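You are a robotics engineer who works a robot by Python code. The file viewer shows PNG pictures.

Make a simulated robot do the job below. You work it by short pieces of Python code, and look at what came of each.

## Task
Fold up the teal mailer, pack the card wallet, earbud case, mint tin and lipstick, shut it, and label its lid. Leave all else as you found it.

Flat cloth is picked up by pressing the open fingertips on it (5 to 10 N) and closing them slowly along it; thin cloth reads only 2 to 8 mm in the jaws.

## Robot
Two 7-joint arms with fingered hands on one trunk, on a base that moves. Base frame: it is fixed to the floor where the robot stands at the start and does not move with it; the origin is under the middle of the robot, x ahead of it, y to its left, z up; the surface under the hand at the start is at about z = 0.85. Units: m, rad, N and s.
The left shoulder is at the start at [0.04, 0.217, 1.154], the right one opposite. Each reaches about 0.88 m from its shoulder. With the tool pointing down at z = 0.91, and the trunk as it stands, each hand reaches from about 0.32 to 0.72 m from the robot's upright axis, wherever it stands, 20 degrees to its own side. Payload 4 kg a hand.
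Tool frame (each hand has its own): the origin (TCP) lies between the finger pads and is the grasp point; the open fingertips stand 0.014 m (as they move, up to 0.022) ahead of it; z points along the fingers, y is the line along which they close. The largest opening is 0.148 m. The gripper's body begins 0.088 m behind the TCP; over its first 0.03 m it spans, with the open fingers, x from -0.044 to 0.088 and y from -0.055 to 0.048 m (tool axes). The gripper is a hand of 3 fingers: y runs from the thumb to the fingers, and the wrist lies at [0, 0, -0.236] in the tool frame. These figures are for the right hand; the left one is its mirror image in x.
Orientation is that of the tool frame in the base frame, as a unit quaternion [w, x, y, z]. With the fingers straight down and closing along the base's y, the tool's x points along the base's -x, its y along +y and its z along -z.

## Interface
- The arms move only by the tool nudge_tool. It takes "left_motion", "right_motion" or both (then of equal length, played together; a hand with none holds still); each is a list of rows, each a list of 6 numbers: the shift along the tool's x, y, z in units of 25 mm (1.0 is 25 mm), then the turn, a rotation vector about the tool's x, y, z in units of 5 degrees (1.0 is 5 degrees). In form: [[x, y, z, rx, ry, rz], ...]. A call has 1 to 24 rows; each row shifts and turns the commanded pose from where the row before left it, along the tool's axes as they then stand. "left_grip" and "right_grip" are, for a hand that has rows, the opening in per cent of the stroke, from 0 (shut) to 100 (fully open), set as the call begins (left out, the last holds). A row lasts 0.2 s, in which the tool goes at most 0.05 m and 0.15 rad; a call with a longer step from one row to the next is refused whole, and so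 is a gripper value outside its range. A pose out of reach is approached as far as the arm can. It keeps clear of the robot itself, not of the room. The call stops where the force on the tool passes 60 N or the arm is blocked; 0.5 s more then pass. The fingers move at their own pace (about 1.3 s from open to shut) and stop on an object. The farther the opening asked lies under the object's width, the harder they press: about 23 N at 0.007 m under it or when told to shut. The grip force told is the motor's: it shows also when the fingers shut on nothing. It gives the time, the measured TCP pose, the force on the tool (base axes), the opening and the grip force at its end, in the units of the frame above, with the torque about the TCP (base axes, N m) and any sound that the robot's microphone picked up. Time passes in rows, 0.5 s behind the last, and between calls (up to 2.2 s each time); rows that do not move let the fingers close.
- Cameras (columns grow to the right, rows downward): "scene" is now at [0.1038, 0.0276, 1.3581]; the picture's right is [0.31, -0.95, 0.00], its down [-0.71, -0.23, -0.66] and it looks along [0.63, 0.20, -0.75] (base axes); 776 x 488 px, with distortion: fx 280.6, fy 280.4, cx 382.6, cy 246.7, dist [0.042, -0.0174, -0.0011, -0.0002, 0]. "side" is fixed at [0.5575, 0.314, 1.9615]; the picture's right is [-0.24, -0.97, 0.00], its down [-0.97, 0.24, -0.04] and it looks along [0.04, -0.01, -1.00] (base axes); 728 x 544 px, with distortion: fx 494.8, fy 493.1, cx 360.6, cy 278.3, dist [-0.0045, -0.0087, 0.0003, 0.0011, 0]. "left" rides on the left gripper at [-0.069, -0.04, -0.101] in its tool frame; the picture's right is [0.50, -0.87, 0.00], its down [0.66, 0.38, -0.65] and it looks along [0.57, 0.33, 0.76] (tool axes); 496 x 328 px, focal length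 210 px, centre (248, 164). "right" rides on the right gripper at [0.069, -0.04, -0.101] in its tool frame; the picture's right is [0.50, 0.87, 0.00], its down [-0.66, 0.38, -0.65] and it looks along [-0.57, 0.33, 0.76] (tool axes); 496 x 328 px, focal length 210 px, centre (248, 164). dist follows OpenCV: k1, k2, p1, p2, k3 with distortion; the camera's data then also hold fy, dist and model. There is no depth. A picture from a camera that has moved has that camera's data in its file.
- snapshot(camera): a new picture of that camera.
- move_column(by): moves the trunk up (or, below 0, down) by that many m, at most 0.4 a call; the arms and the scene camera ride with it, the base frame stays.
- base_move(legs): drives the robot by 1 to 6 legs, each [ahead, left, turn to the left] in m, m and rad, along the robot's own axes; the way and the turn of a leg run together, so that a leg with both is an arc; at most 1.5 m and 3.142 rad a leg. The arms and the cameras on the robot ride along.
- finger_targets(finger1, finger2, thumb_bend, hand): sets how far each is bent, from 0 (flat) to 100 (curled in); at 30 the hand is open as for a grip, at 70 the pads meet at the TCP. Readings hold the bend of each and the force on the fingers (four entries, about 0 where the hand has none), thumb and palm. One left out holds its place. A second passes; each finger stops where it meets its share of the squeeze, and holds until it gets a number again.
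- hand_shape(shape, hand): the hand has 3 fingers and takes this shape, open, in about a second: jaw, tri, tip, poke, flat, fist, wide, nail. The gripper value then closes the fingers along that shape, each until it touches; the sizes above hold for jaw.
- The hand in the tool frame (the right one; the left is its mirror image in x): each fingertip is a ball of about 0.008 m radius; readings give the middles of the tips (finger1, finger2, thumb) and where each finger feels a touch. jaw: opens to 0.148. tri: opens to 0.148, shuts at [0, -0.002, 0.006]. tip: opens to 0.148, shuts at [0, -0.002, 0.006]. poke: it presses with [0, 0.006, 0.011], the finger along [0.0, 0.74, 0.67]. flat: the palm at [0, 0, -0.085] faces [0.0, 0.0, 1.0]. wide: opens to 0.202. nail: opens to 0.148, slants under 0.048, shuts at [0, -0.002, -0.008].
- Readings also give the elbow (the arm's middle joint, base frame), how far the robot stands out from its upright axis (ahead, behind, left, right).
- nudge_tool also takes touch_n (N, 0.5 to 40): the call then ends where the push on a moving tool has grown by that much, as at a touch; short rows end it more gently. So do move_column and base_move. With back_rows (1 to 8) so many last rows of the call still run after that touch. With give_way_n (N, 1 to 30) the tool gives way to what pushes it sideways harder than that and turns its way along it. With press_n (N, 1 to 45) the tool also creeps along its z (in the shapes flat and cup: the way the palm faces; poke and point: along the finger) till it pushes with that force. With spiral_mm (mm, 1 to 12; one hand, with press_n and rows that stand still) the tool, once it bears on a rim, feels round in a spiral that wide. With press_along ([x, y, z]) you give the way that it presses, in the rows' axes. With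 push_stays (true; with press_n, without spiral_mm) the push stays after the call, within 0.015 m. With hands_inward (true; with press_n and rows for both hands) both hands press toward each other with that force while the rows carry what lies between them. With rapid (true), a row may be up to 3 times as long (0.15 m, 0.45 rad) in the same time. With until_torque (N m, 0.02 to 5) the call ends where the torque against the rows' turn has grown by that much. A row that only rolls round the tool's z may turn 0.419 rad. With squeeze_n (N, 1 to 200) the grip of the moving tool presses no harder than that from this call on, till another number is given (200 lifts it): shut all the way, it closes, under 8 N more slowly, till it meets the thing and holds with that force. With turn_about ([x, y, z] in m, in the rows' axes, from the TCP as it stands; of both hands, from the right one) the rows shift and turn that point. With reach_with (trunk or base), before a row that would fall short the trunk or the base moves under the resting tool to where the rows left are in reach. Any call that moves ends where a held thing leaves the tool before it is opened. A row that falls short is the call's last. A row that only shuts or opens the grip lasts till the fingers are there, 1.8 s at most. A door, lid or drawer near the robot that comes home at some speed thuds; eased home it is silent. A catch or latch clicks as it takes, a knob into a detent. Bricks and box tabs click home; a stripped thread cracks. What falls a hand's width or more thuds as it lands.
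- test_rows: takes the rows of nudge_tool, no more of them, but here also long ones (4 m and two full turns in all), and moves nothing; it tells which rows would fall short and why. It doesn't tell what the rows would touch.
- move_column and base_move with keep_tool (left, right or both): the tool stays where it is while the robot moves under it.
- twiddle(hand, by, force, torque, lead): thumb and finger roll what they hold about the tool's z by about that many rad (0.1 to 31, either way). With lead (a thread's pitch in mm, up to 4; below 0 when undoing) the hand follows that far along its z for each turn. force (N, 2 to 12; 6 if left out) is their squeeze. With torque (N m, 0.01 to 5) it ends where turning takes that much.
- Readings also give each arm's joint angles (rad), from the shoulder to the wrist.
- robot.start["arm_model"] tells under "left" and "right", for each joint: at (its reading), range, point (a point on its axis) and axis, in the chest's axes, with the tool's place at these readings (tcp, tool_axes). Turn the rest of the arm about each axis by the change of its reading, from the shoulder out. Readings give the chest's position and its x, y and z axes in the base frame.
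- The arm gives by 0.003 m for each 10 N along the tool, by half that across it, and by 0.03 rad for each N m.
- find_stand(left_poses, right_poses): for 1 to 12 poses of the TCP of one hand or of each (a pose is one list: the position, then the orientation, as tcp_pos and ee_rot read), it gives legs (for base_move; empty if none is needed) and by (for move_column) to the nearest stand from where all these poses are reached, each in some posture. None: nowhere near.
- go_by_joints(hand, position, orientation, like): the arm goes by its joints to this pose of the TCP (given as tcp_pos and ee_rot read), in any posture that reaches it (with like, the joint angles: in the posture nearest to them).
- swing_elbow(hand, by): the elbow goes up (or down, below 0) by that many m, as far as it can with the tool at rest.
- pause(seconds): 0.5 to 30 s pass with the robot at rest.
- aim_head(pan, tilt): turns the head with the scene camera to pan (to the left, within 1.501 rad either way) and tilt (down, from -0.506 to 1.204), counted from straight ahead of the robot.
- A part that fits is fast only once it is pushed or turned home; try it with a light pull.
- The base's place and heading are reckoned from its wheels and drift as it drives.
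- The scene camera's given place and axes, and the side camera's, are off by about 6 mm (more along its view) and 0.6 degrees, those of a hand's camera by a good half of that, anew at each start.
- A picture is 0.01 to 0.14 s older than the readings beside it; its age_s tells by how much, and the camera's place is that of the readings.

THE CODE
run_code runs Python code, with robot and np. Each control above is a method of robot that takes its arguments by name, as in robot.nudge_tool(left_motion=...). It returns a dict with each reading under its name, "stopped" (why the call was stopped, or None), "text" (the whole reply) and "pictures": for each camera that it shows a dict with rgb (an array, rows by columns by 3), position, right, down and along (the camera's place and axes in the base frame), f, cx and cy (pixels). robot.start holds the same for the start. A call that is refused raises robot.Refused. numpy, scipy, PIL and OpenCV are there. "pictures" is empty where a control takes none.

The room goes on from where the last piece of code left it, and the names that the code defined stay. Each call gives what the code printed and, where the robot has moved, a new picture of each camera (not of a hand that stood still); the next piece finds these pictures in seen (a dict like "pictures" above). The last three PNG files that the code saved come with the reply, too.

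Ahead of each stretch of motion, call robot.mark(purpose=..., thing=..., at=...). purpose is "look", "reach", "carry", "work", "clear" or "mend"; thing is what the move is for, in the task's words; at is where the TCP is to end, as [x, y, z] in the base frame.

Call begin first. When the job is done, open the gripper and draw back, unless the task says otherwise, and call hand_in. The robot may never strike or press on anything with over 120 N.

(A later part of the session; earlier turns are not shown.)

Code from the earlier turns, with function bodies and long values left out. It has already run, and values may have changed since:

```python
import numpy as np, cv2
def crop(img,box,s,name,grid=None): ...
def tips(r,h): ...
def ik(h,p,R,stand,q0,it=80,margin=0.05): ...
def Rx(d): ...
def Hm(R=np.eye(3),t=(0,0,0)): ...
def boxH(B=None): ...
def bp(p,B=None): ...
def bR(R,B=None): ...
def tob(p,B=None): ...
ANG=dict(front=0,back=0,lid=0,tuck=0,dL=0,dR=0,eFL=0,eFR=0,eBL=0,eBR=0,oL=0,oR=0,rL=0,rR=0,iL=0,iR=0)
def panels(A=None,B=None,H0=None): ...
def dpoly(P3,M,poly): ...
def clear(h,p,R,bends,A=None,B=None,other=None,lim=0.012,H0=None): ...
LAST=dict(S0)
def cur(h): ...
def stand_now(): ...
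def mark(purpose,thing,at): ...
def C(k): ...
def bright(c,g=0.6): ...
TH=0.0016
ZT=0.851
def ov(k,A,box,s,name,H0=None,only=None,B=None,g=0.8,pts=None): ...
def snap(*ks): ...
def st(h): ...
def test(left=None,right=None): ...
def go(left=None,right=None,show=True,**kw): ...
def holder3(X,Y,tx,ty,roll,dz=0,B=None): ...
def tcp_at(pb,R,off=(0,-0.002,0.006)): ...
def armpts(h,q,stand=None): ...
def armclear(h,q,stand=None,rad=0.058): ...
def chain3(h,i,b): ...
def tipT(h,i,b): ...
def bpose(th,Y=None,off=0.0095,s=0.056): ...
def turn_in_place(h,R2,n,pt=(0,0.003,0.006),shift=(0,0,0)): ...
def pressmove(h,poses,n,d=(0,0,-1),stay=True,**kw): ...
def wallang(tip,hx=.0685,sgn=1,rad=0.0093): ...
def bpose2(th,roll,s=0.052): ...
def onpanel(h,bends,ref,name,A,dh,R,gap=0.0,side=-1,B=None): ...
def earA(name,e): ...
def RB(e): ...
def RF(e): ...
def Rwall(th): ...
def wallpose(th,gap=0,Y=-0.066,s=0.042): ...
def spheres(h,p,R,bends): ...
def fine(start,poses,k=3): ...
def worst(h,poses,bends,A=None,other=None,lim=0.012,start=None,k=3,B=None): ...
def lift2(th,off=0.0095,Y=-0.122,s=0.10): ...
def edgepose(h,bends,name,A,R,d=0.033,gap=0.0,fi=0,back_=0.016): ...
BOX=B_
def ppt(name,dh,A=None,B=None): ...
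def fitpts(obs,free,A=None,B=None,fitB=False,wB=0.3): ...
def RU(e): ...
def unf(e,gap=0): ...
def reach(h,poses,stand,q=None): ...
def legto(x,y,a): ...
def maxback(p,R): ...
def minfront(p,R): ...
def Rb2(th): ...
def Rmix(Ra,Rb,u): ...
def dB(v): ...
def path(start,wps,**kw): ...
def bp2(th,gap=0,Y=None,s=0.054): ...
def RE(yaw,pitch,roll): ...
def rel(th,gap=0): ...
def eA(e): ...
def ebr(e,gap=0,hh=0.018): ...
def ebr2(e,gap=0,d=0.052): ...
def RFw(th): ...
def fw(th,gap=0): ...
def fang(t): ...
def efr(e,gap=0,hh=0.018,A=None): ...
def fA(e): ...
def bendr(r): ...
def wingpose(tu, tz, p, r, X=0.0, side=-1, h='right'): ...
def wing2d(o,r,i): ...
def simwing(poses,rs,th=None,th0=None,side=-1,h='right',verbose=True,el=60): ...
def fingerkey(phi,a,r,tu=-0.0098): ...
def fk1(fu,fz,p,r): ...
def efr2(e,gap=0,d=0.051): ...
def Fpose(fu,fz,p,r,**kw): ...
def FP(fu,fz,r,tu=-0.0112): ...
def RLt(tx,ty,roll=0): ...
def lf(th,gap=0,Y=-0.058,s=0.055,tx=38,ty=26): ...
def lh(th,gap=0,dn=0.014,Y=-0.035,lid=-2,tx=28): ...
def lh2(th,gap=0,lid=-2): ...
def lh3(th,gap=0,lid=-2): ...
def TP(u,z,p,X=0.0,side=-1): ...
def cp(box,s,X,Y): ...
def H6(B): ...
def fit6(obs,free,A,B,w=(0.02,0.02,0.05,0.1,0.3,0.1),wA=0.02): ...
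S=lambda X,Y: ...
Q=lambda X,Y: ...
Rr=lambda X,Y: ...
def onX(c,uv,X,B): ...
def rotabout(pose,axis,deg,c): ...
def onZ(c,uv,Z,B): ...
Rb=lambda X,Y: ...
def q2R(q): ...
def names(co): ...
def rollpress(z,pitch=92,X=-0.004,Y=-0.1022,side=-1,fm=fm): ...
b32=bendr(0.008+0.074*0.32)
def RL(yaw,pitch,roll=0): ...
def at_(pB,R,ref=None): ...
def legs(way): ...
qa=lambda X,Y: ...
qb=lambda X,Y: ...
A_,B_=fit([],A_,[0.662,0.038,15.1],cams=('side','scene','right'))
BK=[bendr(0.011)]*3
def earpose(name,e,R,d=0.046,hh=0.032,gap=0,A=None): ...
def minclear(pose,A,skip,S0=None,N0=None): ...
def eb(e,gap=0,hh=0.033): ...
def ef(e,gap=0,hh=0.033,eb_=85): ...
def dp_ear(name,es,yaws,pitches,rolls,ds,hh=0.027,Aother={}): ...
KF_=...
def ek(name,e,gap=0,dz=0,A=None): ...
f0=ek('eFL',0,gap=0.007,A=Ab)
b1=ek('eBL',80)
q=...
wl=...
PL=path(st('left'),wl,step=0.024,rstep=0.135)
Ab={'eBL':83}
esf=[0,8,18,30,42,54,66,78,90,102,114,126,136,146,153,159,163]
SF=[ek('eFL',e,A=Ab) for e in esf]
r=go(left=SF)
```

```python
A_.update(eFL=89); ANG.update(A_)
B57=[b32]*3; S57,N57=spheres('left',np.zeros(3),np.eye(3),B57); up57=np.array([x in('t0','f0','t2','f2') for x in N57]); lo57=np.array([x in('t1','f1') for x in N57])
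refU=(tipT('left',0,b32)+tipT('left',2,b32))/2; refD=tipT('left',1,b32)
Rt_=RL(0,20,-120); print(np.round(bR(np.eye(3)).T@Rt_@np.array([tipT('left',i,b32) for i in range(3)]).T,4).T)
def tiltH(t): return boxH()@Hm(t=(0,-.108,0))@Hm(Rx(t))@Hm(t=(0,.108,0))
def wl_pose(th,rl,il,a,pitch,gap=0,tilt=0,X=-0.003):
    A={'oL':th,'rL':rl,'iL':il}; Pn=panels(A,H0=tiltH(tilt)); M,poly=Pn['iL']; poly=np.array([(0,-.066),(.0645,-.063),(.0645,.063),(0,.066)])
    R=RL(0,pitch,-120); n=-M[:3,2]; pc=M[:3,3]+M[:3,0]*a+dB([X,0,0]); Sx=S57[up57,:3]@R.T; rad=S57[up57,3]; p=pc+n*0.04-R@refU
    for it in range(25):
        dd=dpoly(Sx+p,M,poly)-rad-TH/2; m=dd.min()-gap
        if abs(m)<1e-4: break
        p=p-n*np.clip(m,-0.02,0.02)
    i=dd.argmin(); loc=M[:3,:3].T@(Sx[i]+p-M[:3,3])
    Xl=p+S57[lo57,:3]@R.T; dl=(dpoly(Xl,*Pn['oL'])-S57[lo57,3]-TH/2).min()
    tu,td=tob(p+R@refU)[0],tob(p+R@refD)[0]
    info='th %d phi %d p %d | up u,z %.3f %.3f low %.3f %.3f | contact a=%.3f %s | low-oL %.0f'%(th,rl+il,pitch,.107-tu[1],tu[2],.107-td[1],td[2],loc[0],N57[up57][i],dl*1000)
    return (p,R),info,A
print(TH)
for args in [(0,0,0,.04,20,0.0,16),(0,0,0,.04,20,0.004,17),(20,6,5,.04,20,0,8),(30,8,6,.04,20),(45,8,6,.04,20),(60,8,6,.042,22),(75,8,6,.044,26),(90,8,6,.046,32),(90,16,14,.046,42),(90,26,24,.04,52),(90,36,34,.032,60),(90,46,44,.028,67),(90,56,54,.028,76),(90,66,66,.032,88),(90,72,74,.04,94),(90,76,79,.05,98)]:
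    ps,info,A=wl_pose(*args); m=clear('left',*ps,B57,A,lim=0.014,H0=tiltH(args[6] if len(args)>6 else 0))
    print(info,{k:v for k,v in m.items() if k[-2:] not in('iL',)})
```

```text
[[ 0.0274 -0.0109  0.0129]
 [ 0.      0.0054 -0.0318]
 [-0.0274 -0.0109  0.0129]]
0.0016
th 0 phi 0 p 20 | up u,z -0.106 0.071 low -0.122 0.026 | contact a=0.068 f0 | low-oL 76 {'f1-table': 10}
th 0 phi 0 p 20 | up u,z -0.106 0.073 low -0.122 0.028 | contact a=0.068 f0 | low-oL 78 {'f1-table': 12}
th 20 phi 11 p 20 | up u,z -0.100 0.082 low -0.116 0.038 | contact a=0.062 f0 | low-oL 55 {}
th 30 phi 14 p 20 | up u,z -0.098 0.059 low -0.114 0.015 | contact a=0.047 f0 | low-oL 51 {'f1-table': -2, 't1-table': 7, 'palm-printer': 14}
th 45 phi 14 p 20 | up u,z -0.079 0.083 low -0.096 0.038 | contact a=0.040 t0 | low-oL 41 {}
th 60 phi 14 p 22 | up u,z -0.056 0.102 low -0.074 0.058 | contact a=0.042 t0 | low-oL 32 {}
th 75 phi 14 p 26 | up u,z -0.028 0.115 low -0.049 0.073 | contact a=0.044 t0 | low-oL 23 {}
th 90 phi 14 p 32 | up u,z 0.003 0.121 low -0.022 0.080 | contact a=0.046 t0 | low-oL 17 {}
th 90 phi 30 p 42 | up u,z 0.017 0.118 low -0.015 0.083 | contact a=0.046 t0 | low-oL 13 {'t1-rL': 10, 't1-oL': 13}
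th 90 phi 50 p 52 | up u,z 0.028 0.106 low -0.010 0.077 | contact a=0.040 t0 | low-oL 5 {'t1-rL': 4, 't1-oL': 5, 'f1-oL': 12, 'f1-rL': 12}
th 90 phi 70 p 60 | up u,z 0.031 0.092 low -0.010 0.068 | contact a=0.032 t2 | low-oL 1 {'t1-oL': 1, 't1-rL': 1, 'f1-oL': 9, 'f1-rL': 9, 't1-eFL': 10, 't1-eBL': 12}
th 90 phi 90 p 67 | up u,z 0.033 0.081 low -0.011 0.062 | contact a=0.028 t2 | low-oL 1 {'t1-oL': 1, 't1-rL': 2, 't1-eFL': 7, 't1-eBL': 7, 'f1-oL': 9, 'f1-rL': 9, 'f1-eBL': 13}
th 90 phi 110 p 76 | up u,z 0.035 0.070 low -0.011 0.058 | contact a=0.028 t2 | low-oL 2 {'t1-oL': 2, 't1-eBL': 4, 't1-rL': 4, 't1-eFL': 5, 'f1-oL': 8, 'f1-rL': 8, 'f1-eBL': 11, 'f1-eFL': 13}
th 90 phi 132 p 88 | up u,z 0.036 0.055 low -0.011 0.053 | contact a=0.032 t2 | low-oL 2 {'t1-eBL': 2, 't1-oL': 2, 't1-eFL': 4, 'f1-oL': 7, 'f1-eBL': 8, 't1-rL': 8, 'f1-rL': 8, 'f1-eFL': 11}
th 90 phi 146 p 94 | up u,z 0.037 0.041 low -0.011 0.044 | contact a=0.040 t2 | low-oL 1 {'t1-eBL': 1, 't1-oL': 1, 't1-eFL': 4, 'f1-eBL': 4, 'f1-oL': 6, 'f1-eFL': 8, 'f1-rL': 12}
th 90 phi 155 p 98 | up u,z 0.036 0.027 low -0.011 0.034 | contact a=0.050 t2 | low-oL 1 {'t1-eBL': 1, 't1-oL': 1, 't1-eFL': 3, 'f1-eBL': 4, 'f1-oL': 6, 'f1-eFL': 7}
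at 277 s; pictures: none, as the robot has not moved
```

```python
axX=bR(np.eye(3))[:,0]; piv=bp([0,-.108,0])
pr,Rr_=st('right'); print(np.round(pr-cur('right')[0],4))
hold0=(pr+np.array([0,0,0.0022]),Rr_)
def holdT(t,dz=0): 
    q=rotabout((hold0[0]+[0,0,dz],hold0[1]),axX,t,piv); return q
f1=ek('eFL',82)
under,_,_=wl_pose(0,0,0,.04,20,0.004,17,X=0.002); out_=(under[0]+dB([0,0.042,0.002]),under[1])
mid=(bp([-0.018,0.165,0.055]),Rmix(f1[1],out_[1],0.3))
PL1=path(st('left'),[ek('eFL',e) for e in (145,120,98)]+[(f1[0]+dB([0.002,0.006,0.006]),f1[1]),mid],step=0.024,rstep=0.135)
PL2=path(mid,[(bp([-0.003,0.225,0.062]),Rmix(f1[1],out_[1],0.75)),out_],step=0.026,rstep=0.12)
print(len(PL1),len(PL2),np.round(tob(out_[0]),3))
print(worst('left',PL1[6:],BK,lim=0.014,start=PL1[5])); print(worst('left',PL2,B57,lim=0.02,start=mid))
print(clear('left',*out_,B57,lim=0.03,H0=tiltH(17)))
TR=[holdT(t) for t in (0,0,0,0,0.8,2.8,5.5,8.5,11.5,14,16,17)]
print(test(left=PL1+PL2),test(right=TR))
q=np.array(LAST['left_joint angles'])
for ps in PL1[2::3]+PL2[::2]+[out_,under]+[wl_pose(*a)[0] for a in [(45,8,6,.04,20),(90,8,6,.046,32),(90,36,34,.032,60),(90,66,66,.032,88),(90,76,79,.05,98)]]:
    q,err=ik('left',*ps,stand_now(),q); print(round(err*1000),np.round(q,2),armclear('left',q))
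```

```text
[-0.0001 -0.0013 -0.0123]
7 5 [[0.002 0.266 0.062]]
{}
{'f1-table': (14, 4), 'f1-iL': (16, 0), 't1-rL': (17, 0), 't1-iL': (17, 0), 't1-oL': (18, 0), 'f1-rL': (18, 0), 't1-table': (19, 0)}
{'f1-table': 14, 't1-table': 22, 'f2-printer': 29}
True True
0 [ 1.3   0.54 -1.45  1.22 -1.49  1.42 -2.73] (array([0.406, 0.433, 1.098]), {'table': 156, 'printer': 99, 'label': 105, 'card': 78})
0 [ 1.18  0.74 -1.32  1.36 -1.38  1.3  -2.83] (array([0.357, 0.497, 1.08 ]), {'table': 144, 'printer': 91, 'label': 106, 'card': 75})
0 [ 1.13  0.79 -1.26  1.36 -1.31  1.27 -2.83] (array([0.342, 0.511, 1.073]), {'table': 136, 'printer': 92, 'label': 110, 'card': 73})
0 [ 0.98  0.91 -1.13  1.36 -1.13  1.2  -2.86] (array([0.298, 0.542, 1.056]), {'table': 107, 'printer': 103, 'label': 127, 'card': 75})
0 [ 0.86  0.98 -1.04  1.35 -0.98  1.17 -2.9 ] (array([0.267, 0.56 , 1.047]), {'table': 85, 'printer': 125, 'label': 147, 'card': 81})
0 [ 0.86  0.98 -1.04  1.35 -0.98  1.17 -2.9 ] (array([0.267, 0.56 , 1.047]), {'table': 85, 'printer': 125, 'label': 147, 'card': 81})
0 [ 0.88  0.92 -1.06  1.39 -1.01  1.08 -2.8 ] (array([0.283, 0.546, 1.039]), {'table': 83, 'printer': 90, 'label': 114, 'card': 77})
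0 [ 0.9   0.9  -1.08  1.45 -1.03  1.   -2.71] (array([0.29, 0.54, 1.04]), {'table': 93, 'printer': 73, 'label': 97, 'card': 84})
0 [ 1.22  0.79 -1.32  1.57 -1.33  0.9  -2.16] (array([0.351, 0.51 , 1.094]), {'table': 178, 'printer': 110, 'label': 119, 'card': 119})
0 [ 1.55  0.56 -1.66  1.49 -1.67  1.16 -1.83] (array([0.411, 0.443, 1.172]), {'table': 236, 'printer': 173, 'label': 175, 'card': 163})
0 [ 1.68  0.23 -1.92  1.22 -1.77  1.52 -1.87] (array([0.449, 0.329, 1.213]), {'table': 239, 'printer': 196, 'label': 203, 'card': 221})
0 [ 1.66  0.08 -2.03  1.05 -1.79  1.63 -1.94] (array([0.454, 0.276, 1.203]), {'table': 211, 'printer': 185, 'label': 193, 'card': 238})
at 277 s; pictures: scene, side
```

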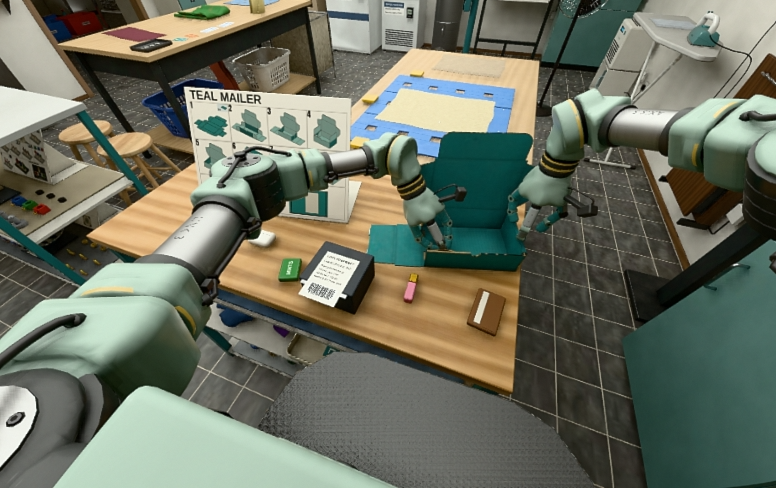

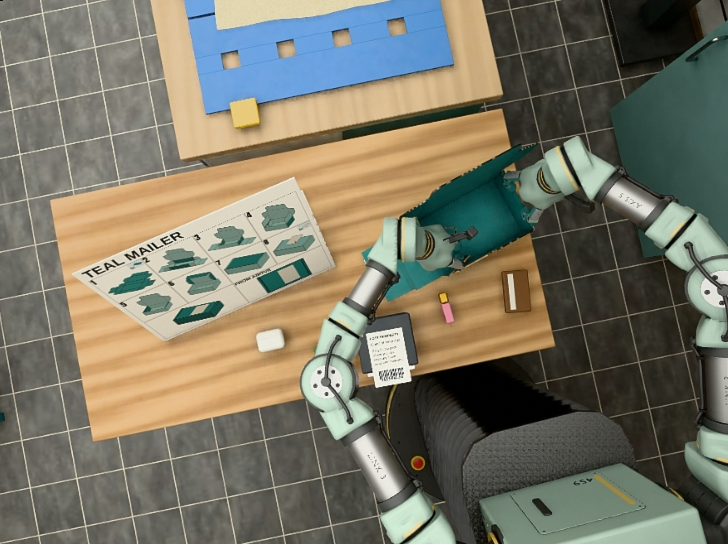

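```python
hold0=(pr+np.array([0,0,0.0045]),Rr_)
TR=[holdT(t) for t in (0,0,0,0.3,1.5,3.8,6.5,9.5,12.3,14.7,16.3,17)]
mark('reach','teal mailer: left side wall',out_[0])
r=go(left=PL1)
mark('work','teal mailer: tilt it to get under the left side wall',out_[0])
r=go(left=PL2,right=TR,left_grip=32)
print(np.round(tob(tips(LAST,'right')),4),r.get('right_touch'))
snap('side','scene','left')
def ovH(k,A,box,s,name,H0,only=None): ov(k,A,box,s,name,H0=H0,only=only)
ovH('scene',{},(330,110,590,300),4,'a.png',tiltH(17))
ovH('left',{},(0,0,496,328),2,'b.png',tiltH(17))
```

```text
t 278.7 stopped: None
  left p [0.6013, 0.1949, 0.9065] F [0.5, -0.1, 0.6] T [0.02, -0.01, -0.03] gap 0.005 bend [68.0, 68.0, 69.0] ff [0.0, 0.1, 0.0, 0.0, 0.1, 0.0] q [ 1.17  0.76 -1.29  1.38 -1.36  1.28 -2.81]
  ( right [0.691, -0.0735, 0.9338] F [-0.6, -0.2, 21.8] )
   left miss mm [-0.3  0.7  0.5] deg [-0.1 -0.   0.2] elbow [0.3514, 0.5045, 1.0756]
t 282.8 stopped: None
  left p [0.5946, 0.2961, 0.9131] F [0.5, 0.1, -0.6] T [0.0, -0.01, 0.03] gap 0.0463 bend [57.0, 57.0, 58.0] ff [0.1, 0.1, 0.0, 0.0, 0.1, 0.1] q [ 0.87  0.98 -1.05  1.38 -0.98  1.15 -2.89]
  right p [0.699, -0.0958, 0.9266] F [1.4, -2.4, 12.1] T [0.16, 0.13, -0.04] gap 0.047 bend [56.0, 57.0, 57.0] ff [7.4, 3.9, 0.0, 0.0, 0.0, 0.0] q [ 1.7   0.31 -2.1   0.81 -1.3   1.53  1.2 ]
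   left miss mm [ 0.1 -0.4 -0.1] deg [-0.1  0.  -0. ] elbow [0.2666, 0.563, 1.0485]
   right miss mm [ 2.5 -0.   6.9] deg [0.4 0.3 0. ] elbow [0.4493, -0.2431, 1.2129]
[[-0.0285 -0.1222  0.074 ]
 [ 0.0275 -0.124   0.0739]
 [-0.0002 -0.1698  0.0611]] [[0.0287, 0.0151, 0.0159], [-0.0269, 0.0144, 0.015], None]
at 283 s; pictures: scene, right, left, side, a.png, b.png
```

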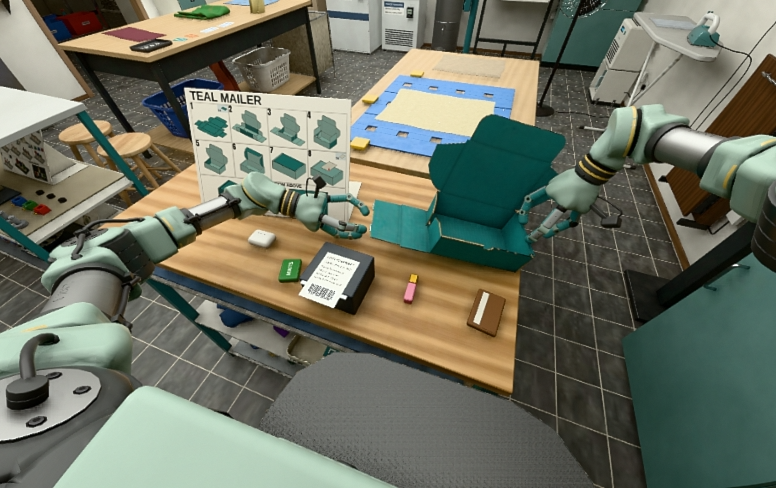

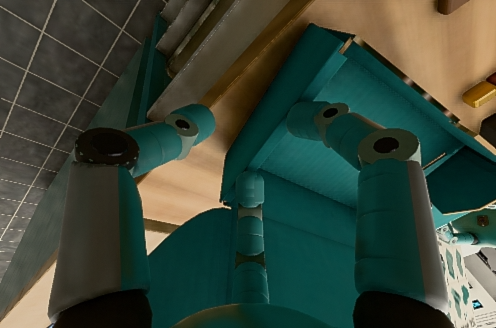

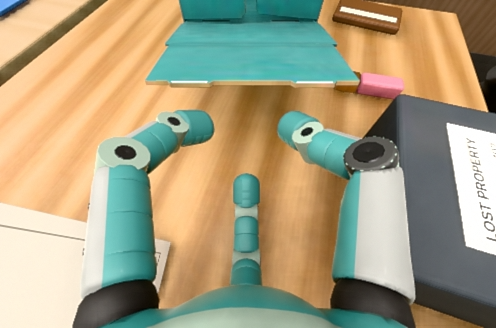

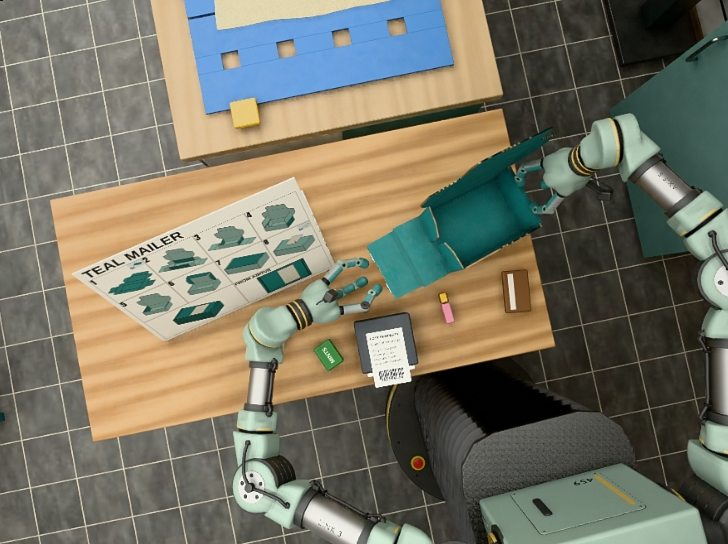

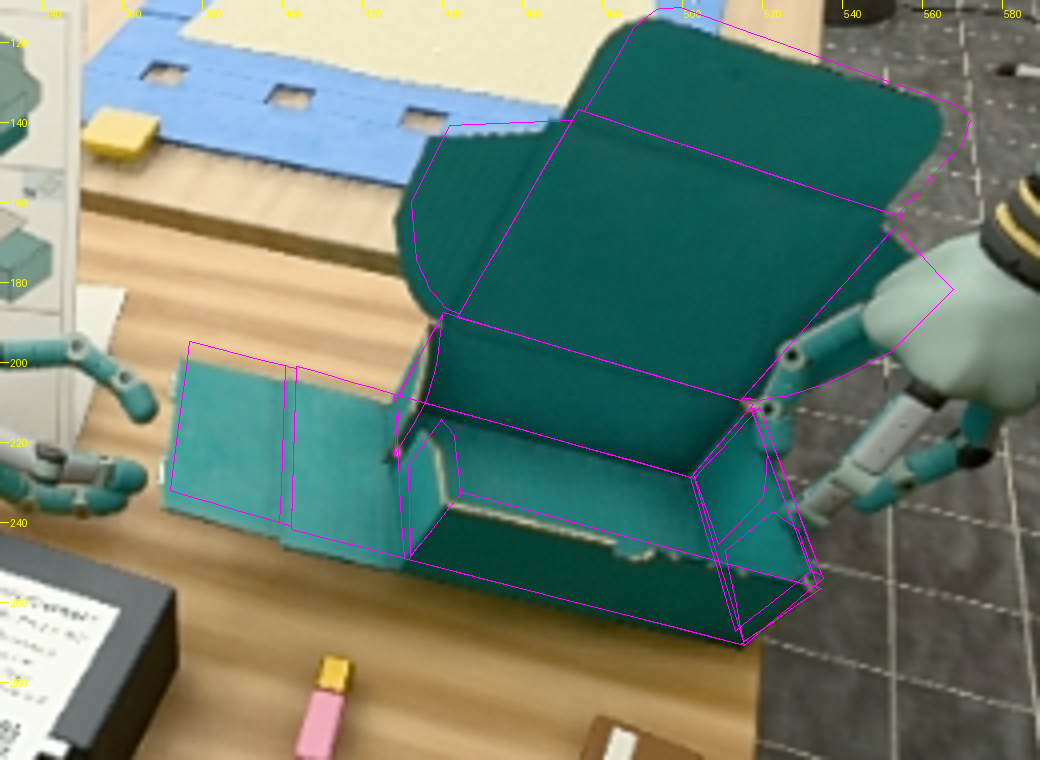

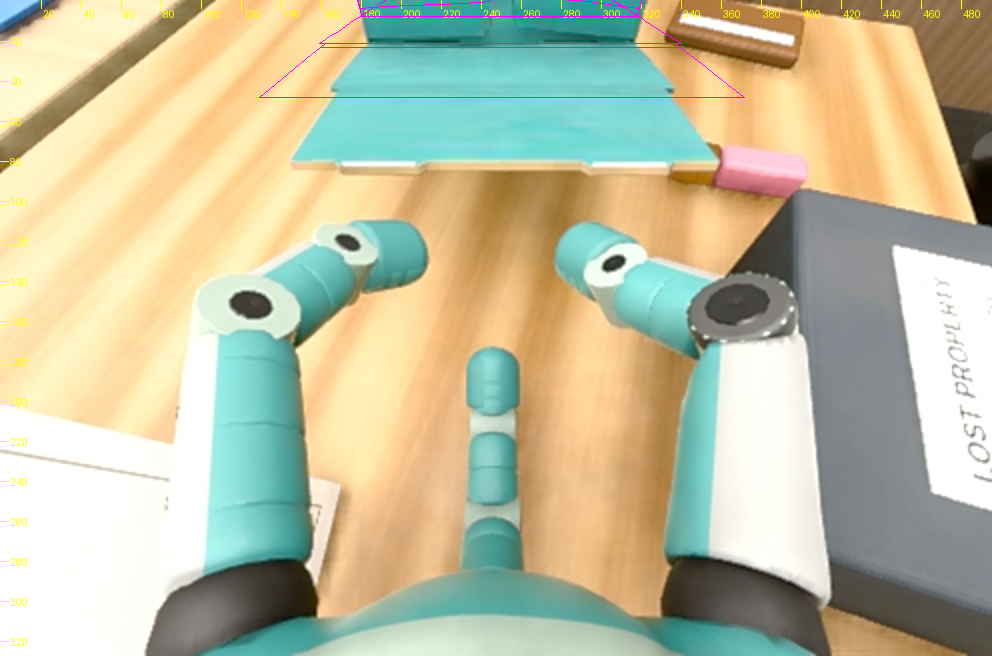

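```python
qa=lambda X,Y:cp((330,110),4,X,Y); qb=lambda X,Y:cp((0,0),2,X,Y)
obs=[('left','iL',(.062,-.063),qb(292,163)),('left','iL',(.062,.063),qb(720,166)),('left','oL',(.066,-.0685),qb(331,90)),('left','oL',(.066,.0685),qb(675,90)),
('scene','iL',(.062,-.063),qa(180,358)),('scene','iL',(.062,.063),qa(161,506)),('scene','oL',(.066,.0685),qa(281,547)),('scene','front',(0,.1045),qa(741,648)),('scene','dL',(.057,-.106),qa(427,136)),('scene','front',(.065,-.1045),qa(446,508))]
Hh=tiltH(15); B6=[Hh[0,3],Hh[1,3],BOX[2],15,0,Hh[2,3]-ZT]
A6,B6=fit6(obs,['oL'],ANG,B6,w=(0.1,0.1,0.3,0.05,0.5,0.2))
Pn=panels(A6,H0=H6(B6)); M_=Pn['iL'][0]; print(np.round(tob(np.array([M_[:3,3]+M_[:3,0]*d for d in (0,0.062,0.065)])),4))
print(np.round(tob(tips(LAST,'left')),4))
print(np.round(tob(np.array([H6(B6)@np.r_[0,-.108,0,1]])[:,:3]),4))
```

```text
{'oL': np.float64(-0.1)} [ 0.6614  0.0364 15.0583 14.3079  0.0244  0.0252] res [-2.   1.2  0.9  0.2  1.2 -1.5 -1.  -1.2  0.6  1.7  0.3  1.9  0.5  0.2 -0.4  0.1 -0.6  2.7  0.3 -0.1]
[[-0.0012  0.1712  0.0704]
 [-0.001   0.2313  0.0856]
 [-0.001   0.2342  0.0863]]
[[ 0.03    0.2534  0.0759]
 [ 0.0029  0.2697  0.0299]
 [-0.025   0.2533  0.0749]]
[[-0.0019 -0.1077 -0.0015]]
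at 283 s; pictures: none, as the robot has not moved
```

```python
keys=[(0,0,0,.04,20,0.003,17),(0.5,0,0,.04,20,0,16),(4,2,1.5,.04,20,0,13.5),(10,4,3,.04,20,0,10.5),(17,6,5,.039,20,0,7.5),(25,7,6,.038,20,0,4.5),(33,8,6,.038,20,0,2),(40,8,6,.038,20,0,0.5),(46,8,6,.039,20,0,0)]
KP=[]
for k in keys:
    ps,info,A=wl_pose(*k,X=0.0); KP.append(ps); m=clear('left',*ps,B57,A,lim=0.016,H0=tiltH(k[6])); print(k[6],info,{a:v for a,v in m.items() if a[-2:]!='iL'})
```

```text
17 th 0 phi 0 p 20 | up u,z -0.105 0.074 low -0.122 0.029 | contact a=0.068 f0 | low-oL 77 {'f1-table': 13}
16 th 0 phi 0 p 20 | up u,z -0.106 0.072 low -0.122 0.028 | contact a=0.068 f0 | low-oL 75 {'f1-table': 11}
13.5 th 4 phi 3 p 20 | up u,z -0.107 0.070 low -0.124 0.026 | contact a=0.069 f0 | low-oL 71 {'f1-table': 9}
10.5 th 10 phi 7 p 20 | up u,z -0.107 0.071 low -0.123 0.026 | contact a=0.061 f0 | low-oL 65 {'f1-table': 10}
7.5 th 17 phi 11 p 20 | up u,z -0.103 0.073 low -0.119 0.028 | contact a=0.061 f0 | low-oL 58 {'f1-table': 11}
4.5 th 25 phi 13 p 20 | up u,z -0.097 0.073 low -0.113 0.028 | contact a=0.045 f0 | low-oL 51 {'f1-table': 12}
2 th 33 phi 14 p 20 | up u,z -0.091 0.074 low -0.107 0.029 | contact a=0.038 t0 | low-oL 47 {'f1-table': 12}
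0.5 th 40 phi 14 p 20 | up u,z -0.084 0.076 low -0.101 0.032 | contact a=0.038 t0 | low-oL 43 {'f1-table': 15}
0 th 46 phi 14 p 20 | up u,z -0.078 0.083 low -0.094 0.038 | contact a=0.039 t0 | low-oL 40 {}
at 283 s; pictures: none, as the robot has not moved
```

```python
pl,Rl=st('left'); tgt=KP[0]
PL=[(pl+[0,0,-0.001],Rl),(pl+[0,0,-0.002],Rl)]+path((pl+[0,0,-0.002],Rl),[tgt],n=5)
TR=[holdT(t,-0.0005) for t in (18.2,19.8,20.5)]
mark('reach','teal mailer: left side wall',tgt[0])
r=go(left=PL,right=TR)
print(r.get('left_touch'),np.round(tob(tips(LAST,'left')),4))
```

```text
t 284.9 stopped: None
  left p [0.6032, 0.2551, 0.9128] F [0.1, 0.6, 0.1] T [-0.01, -0.02, 0.0] gap 0.0463 bend [57.0, 57.0, 58.0] ff [0.0, 0.1, 0.1, 0.0, 0.0, 0.0] q [ 0.88  0.92 -1.06  1.43 -1.01  1.05 -2.78]
  right p [0.6996, -0.101, 0.9242] F [-0.5, -3.5, 11.3] T [0.14, 0.21, 0.04] gap 0.0474 bend [57.0, 57.0, 57.0] ff [9.2, 3.1, 0.1, 0.0, 0.1, 0.0] q [ 1.67  0.33 -2.07  0.76 -1.27  1.56  1.13]
   left miss mm [-0.4 -0.   0.6] deg [-0.1  0.  -0. ] elbow [0.2802, 0.5495, 1.0397]
   right miss mm [ 2.1 -1.4  7.1] deg [0.4 0.2 0.1] elbow [0.4501, -0.2458, 1.2056]
None [[ 0.0275  0.2116  0.0756]
 [ 0.0005  0.2279  0.0296]
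 [-0.0274  0.2115  0.0746]]
at 285 s; pictures: scene, right, left, side
```

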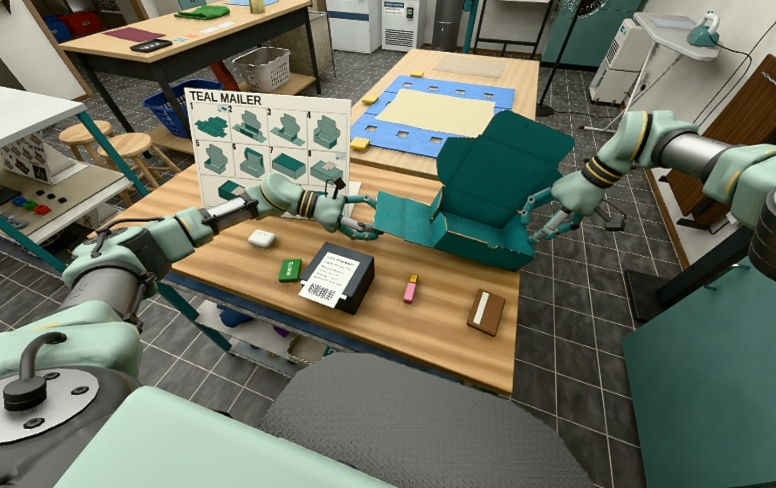

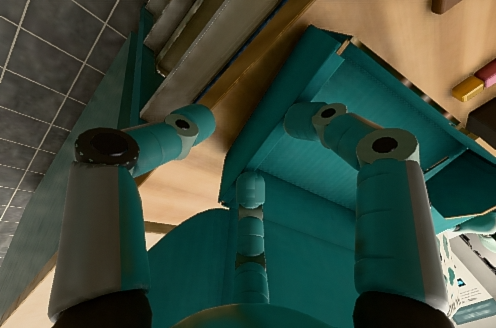

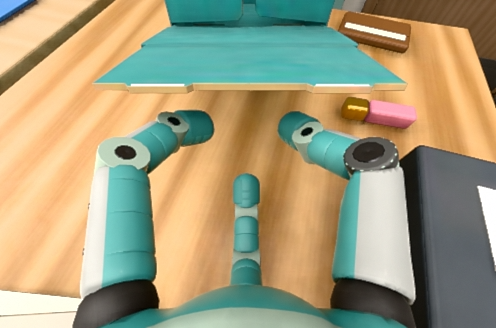

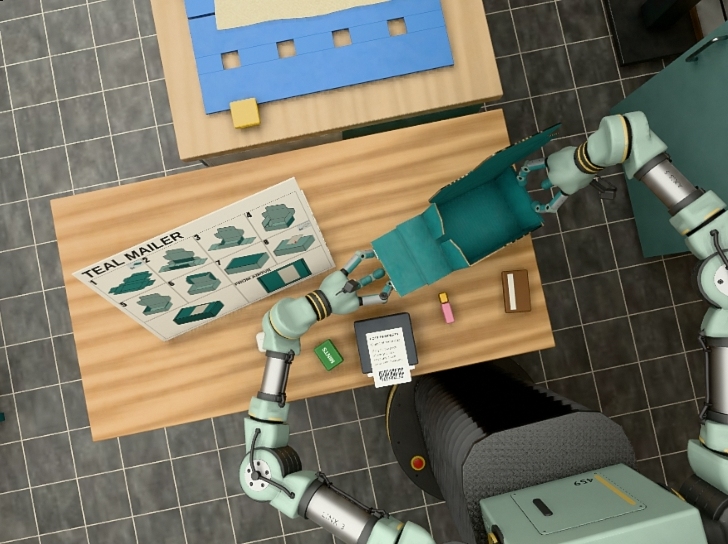

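```python
th_=[(19.5,-0.003),(18,-0.0045),(15.5,-0.005),(12,-0.005),(8.5,-0.0055),(5,-0.006),(2.2,-0.006),(0.5,-0.006),(0,-0.006)]
TR=[holdT(*t) for t in th_]
PL=list(KP)+[wl_pose(*k,X=0.0)[0] for k in [(53,8,6,.04,21),(60,8,6,.041,22),(65,8,6,.042,23)]]
mark('work','teal mailer: left side wall up',PL[-1][0])
r=go(left=PL,right=TR)
print(r.get('left_touch'),r.get('right_touch'),np.round(tob(tips(LAST,'left')),4),np.round(tob(tips(LAST,'right')),4))
snap('side','scene','left')
A={'oL':65,'rL':8,'iL':6}
ov('scene',A,(330,130,560,300),4.4,'a.png')
ov('left',A,(0,0,496,328),2,'b.png')
```

```text
t 288.8 stopped: None
  left p [0.6193, 0.2002, 0.9456] F [-1.2, 0.9, 0.7] T [-0.02, -0.02, 0.0] gap 0.0471 bend [57.0, 57.0, 57.0] ff [0.0, 0.1, 0.0, 0.0, 0.8, 0.0] q [ 1.04  0.86 -1.18  1.52 -1.11  0.92 -2.5 ]
  right p [0.6916, -0.0744, 0.9324] F [-1.5, -1.5, 23.2] T [0.22, 0.24, 0.11] gap 0.048 bend [57.0, 57.0, 57.0] ff [13.7, 9.3, 0.0, 0.0, 0.0, 0.1] q [ 1.8   0.2  -2.22  0.97 -1.46  1.47  1.5 ]
   left miss mm [0.6 0.6 0.1] deg [-0.3 -0.   0. ] elbow [0.3153, 0.5364, 1.0604]
   right miss mm [ 0.7  0.7 12.4] deg [0.6 0.1 0.2] elbow [0.4547, -0.2041, 1.2464]
[None, None, [-0.0048, -0.0347, 0.0156]] [[0.0279, 0.0128, 0.0154], [-0.0289, 0.0132, 0.015], None] [[ 0.0292  0.1554  0.1062]
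 [ 0.0016  0.1722  0.0627]
 [-0.0277  0.1551  0.107 ]] [[-0.0282 -0.1011  0.0747]
 [ 0.0257 -0.1014  0.0746]
 [-0.0016 -0.1502  0.0761]]
at 289 s; pictures: scene, right, left, side, a.png, b.png
```

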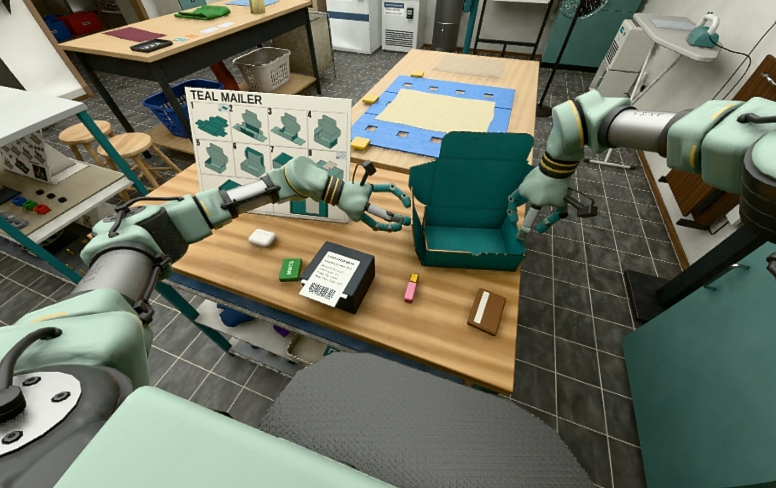

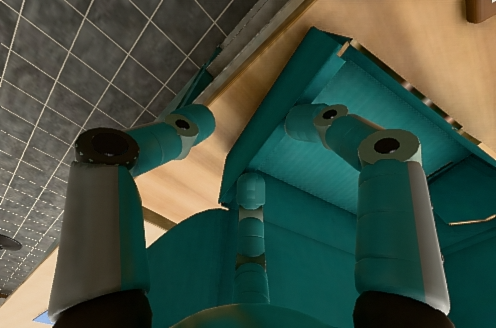

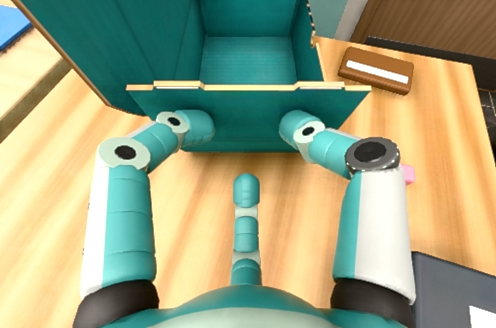

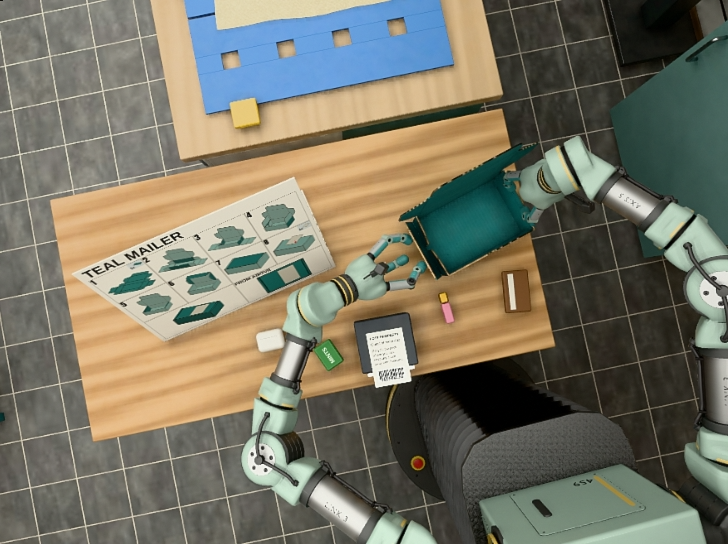

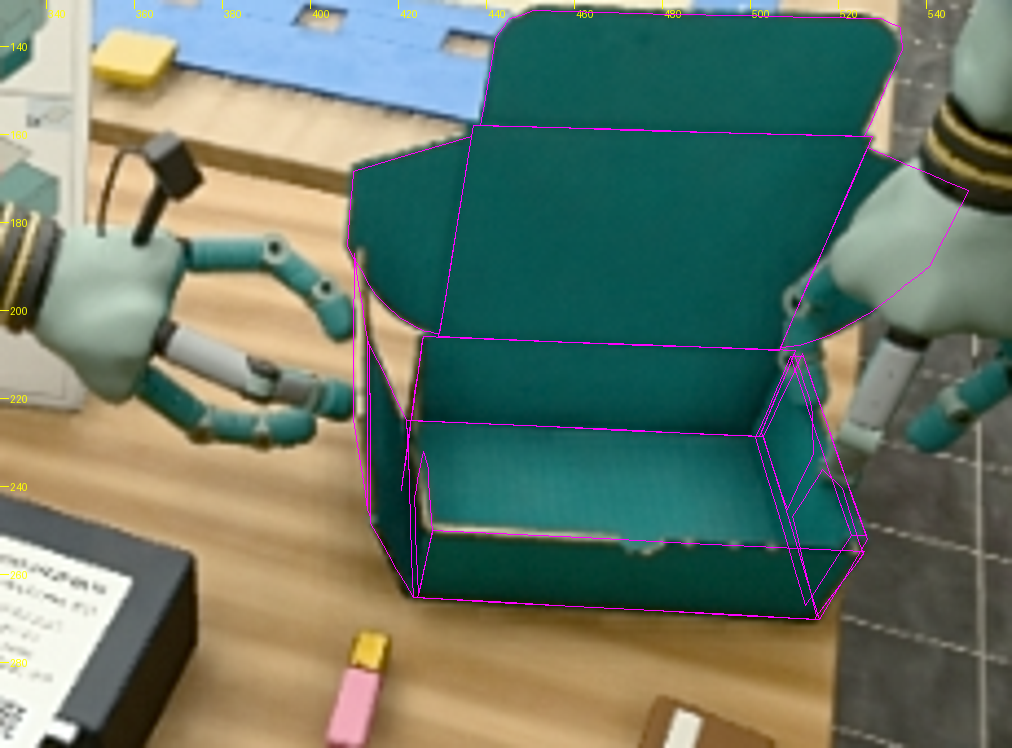

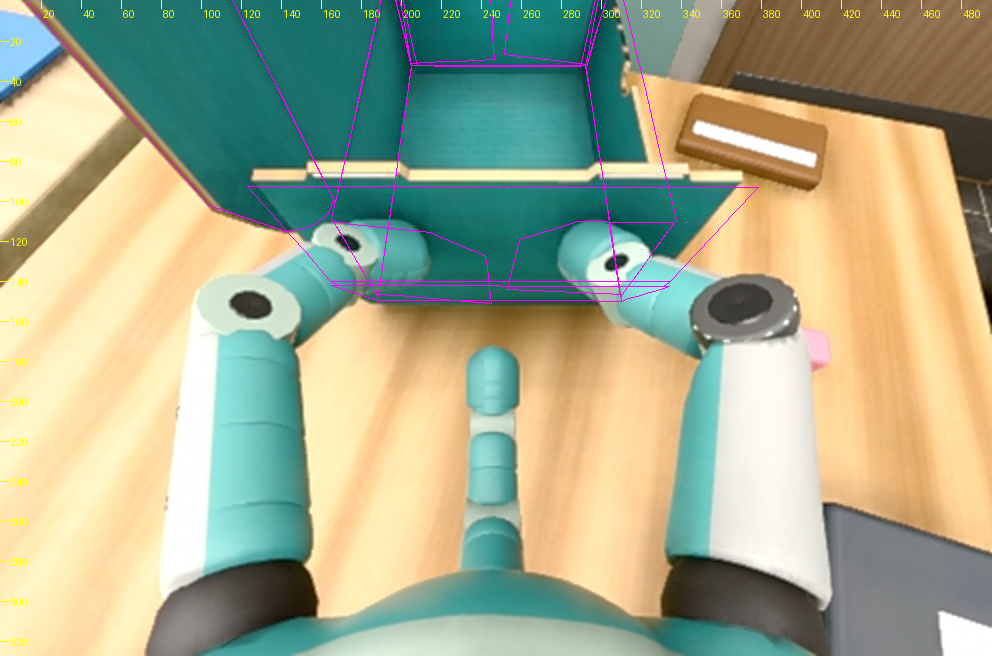

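```python
ks=[(75,8,6,.044,26),(84,8,6,.045,30),(90,10,8,.046,35),(90,16,14,.046,42),(90,26,24,.04,52),(90,36,34,.032,60),(90,46,44,.028,67),(90,56,54,.028,76)]
W_=[wl_pose(*k,X=-0.001)[0] for k in ks]
PL=path(st('left'),W_,step=0.011,rstep=0.09)
print(len(PL),test(left=PL))
print({k:v for k,v in worst('left',PL,B57,A={'oL':90,'rL':90,'iL':90},other=('right',*cur('right'),B57),lim=0.015).items() if k[-2:] not in('iL','rL','oL')})
mark('work','teal mailer: left inner wall over',PL[-1][0])
r=go(left=PL)
print(r.get('left_touch'),np.round(tob(tips(LAST,'left')),4))
snap('side','scene','left')
A={'oL':90,'rL':56,'iL':54}
ov('scene',A,(360,150,560,290),5,'a.png')
ov('left',A,(0,0,496,328),2,'b.png')
```

```text
16 True
{'t1-eBL': (3, 14), 't1-eFL': (6, 14), 'f1-eBL': (10, 15), 'f1-eFL': (13, 15), 'f0-lid': (15, 13)}
t 292.8 stopped: None
  left p [0.6394, 0.1245, 0.9248] F [-0.8, 0.5, 2.8] T [-0.01, -0.03, -0.03] gap 0.0477 bend [57.0, 57.0, 57.0] ff [2.3, 1.3, 0.1, 0.0, 0.0, 0.0] q [ 1.66  0.37 -1.81  1.35 -1.74  1.37 -1.83]
  ( right [0.69, -0.0737, 0.9316] F [-2.2, 0.1, 24.3] )
   left miss mm [ 1.4 -0.3  2.1] deg [ 0.2  0.1 -0.1] elbow [0.4363, 0.3833, 1.2025]
[[-0.025, 0.0184, 0.0149], [0.0233, 0.0134, 0.0076], None] [[ 0.0274  0.0693  0.0717]
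 [-0.0007  0.1178  0.0605]
 [-0.0282  0.0713  0.0723]]
at 293 s; pictures: scene, left, side, a.png, b.png
```

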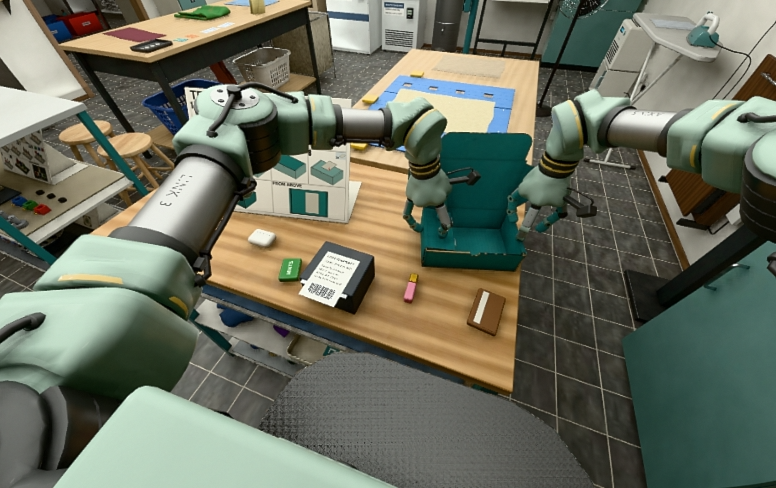

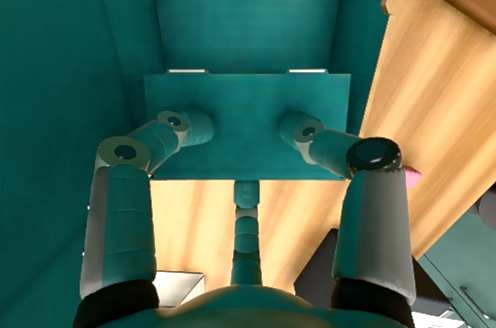

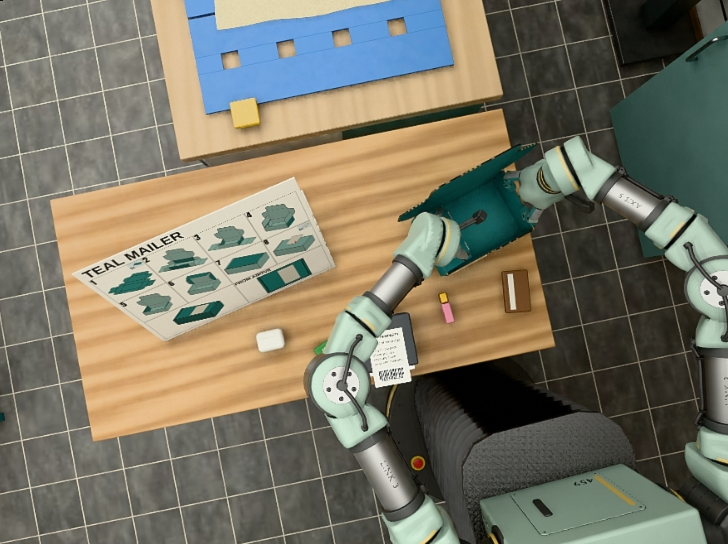

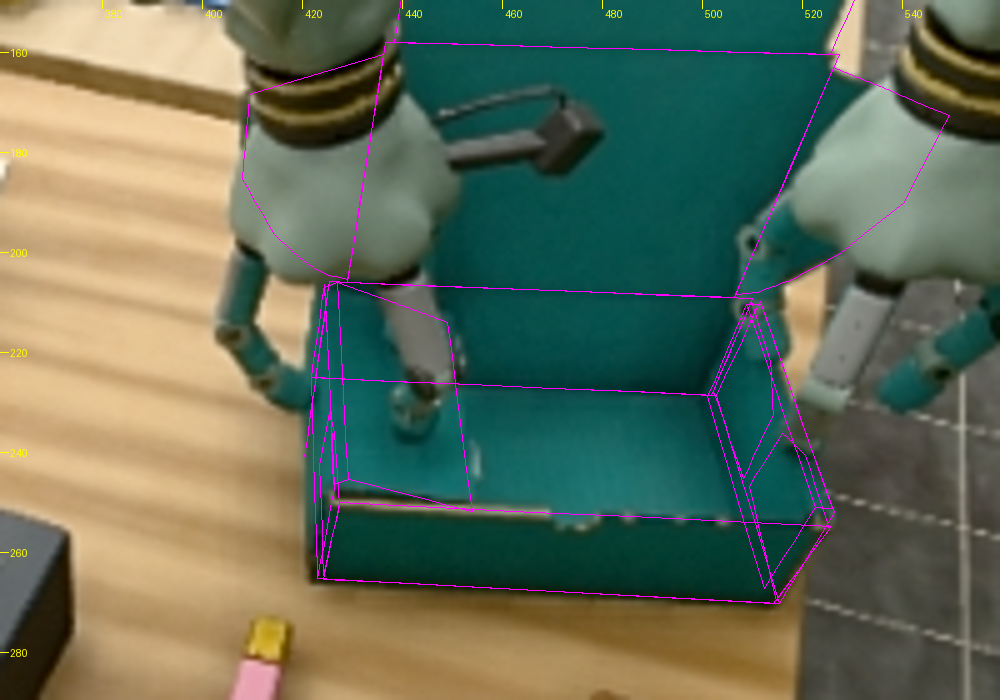

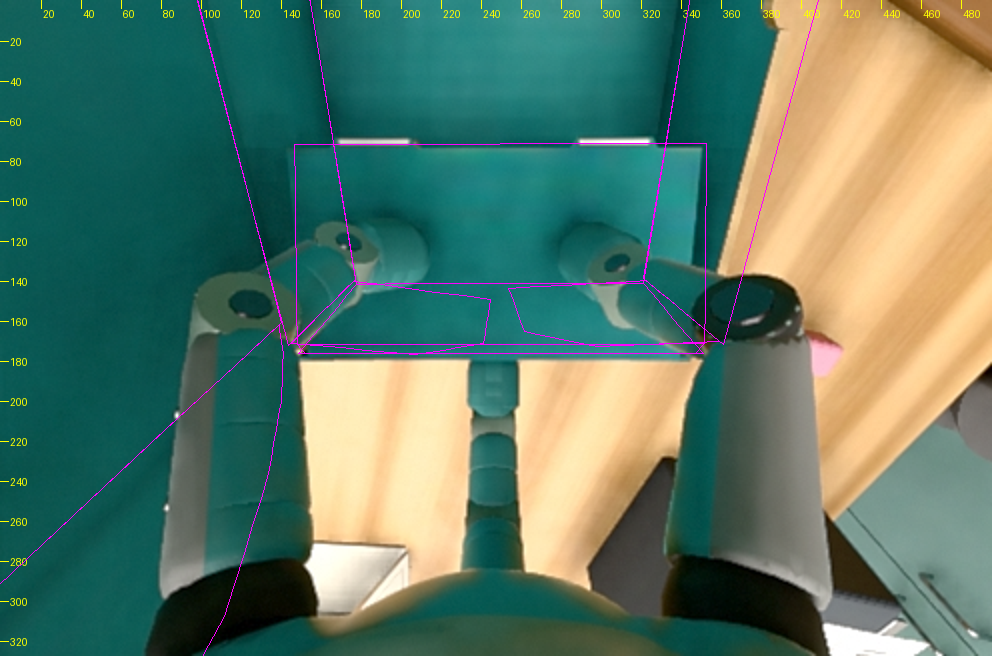

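```python
ks=[(90,61,60,.029,82),(90,66,66,.032,88),(90,72,74,.04,94),(90,76,78,.047,98)]
W_=[wl_pose(*k,X=-0.001)[0] for k in ks]; W_=[(w[0]+dB([0,-0.0015,0]),w[1]) for w in W_]
PL=path(st('left'),W_,step=0.008,rstep=0.07)
print(len(PL),test(left=PL))
print({k:v for k,v in worst('left',PL,B57,A={'oL':90,'rL':90,'iL':90},other=('right',*cur('right'),B57),lim=0.02).items() if k[-2:] not in('iL','rL','oL')})
mark('work','teal mailer: left inner wall down',PL[-1][0])
r=go(left=PL)
print(r.get('left_touch'),np.round(tob(tips(LAST,'left')),4))
snap('side','scene','left','right')
A={'oL':90,'rL':76,'iL':78}
ov('scene',A,(360,150,560,290),5,'a.png')
crop(bright(C('left'),0.6)['rgb'],(100,40,400,240),3.4,'b.png',20)
```

```text
7 True
{'t1-eBL': (-1, 3), 'f1-eBL': (2, 4), 't1-eFL': (3, 4), 'f1-eFL': (7, 5), 'f0-lid': (14, 0), 'f0-back': (16, 6), 'f2-front': (19, 6)}
t 294.9 stopped: None
  left p [0.6404, 0.1217, 0.8907] F [-1.3, 1.5, 3.5] T [0.01, -0.04, -0.04] gap 0.0466 bend [57.0, 57.0, 57.0] ff [2.4, 2.9, 0.0, 0.1, 0.0, 0.0] q [ 1.68  0.07 -2.03  1.05 -1.79  1.63 -1.94]
  ( right [0.69, -0.0735, 0.9317] F [-0.8, 0.5, 23.9] )
   left miss mm [1.4 0.6 1.4] deg [ 0.2 -0.3  0.1] elbow [0.4505, 0.2792, 1.2066]
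[[-0.0256, 0.0188, 0.0162], [0.0231, 0.0134, 0.0055], None] [[ 0.0278  0.0685  0.0311]
 [-0.0006  0.1177  0.0385]
 [-0.0278  0.07    0.032 ]]
at 295 s; pictures: scene, left, side, a.png, b.png
```

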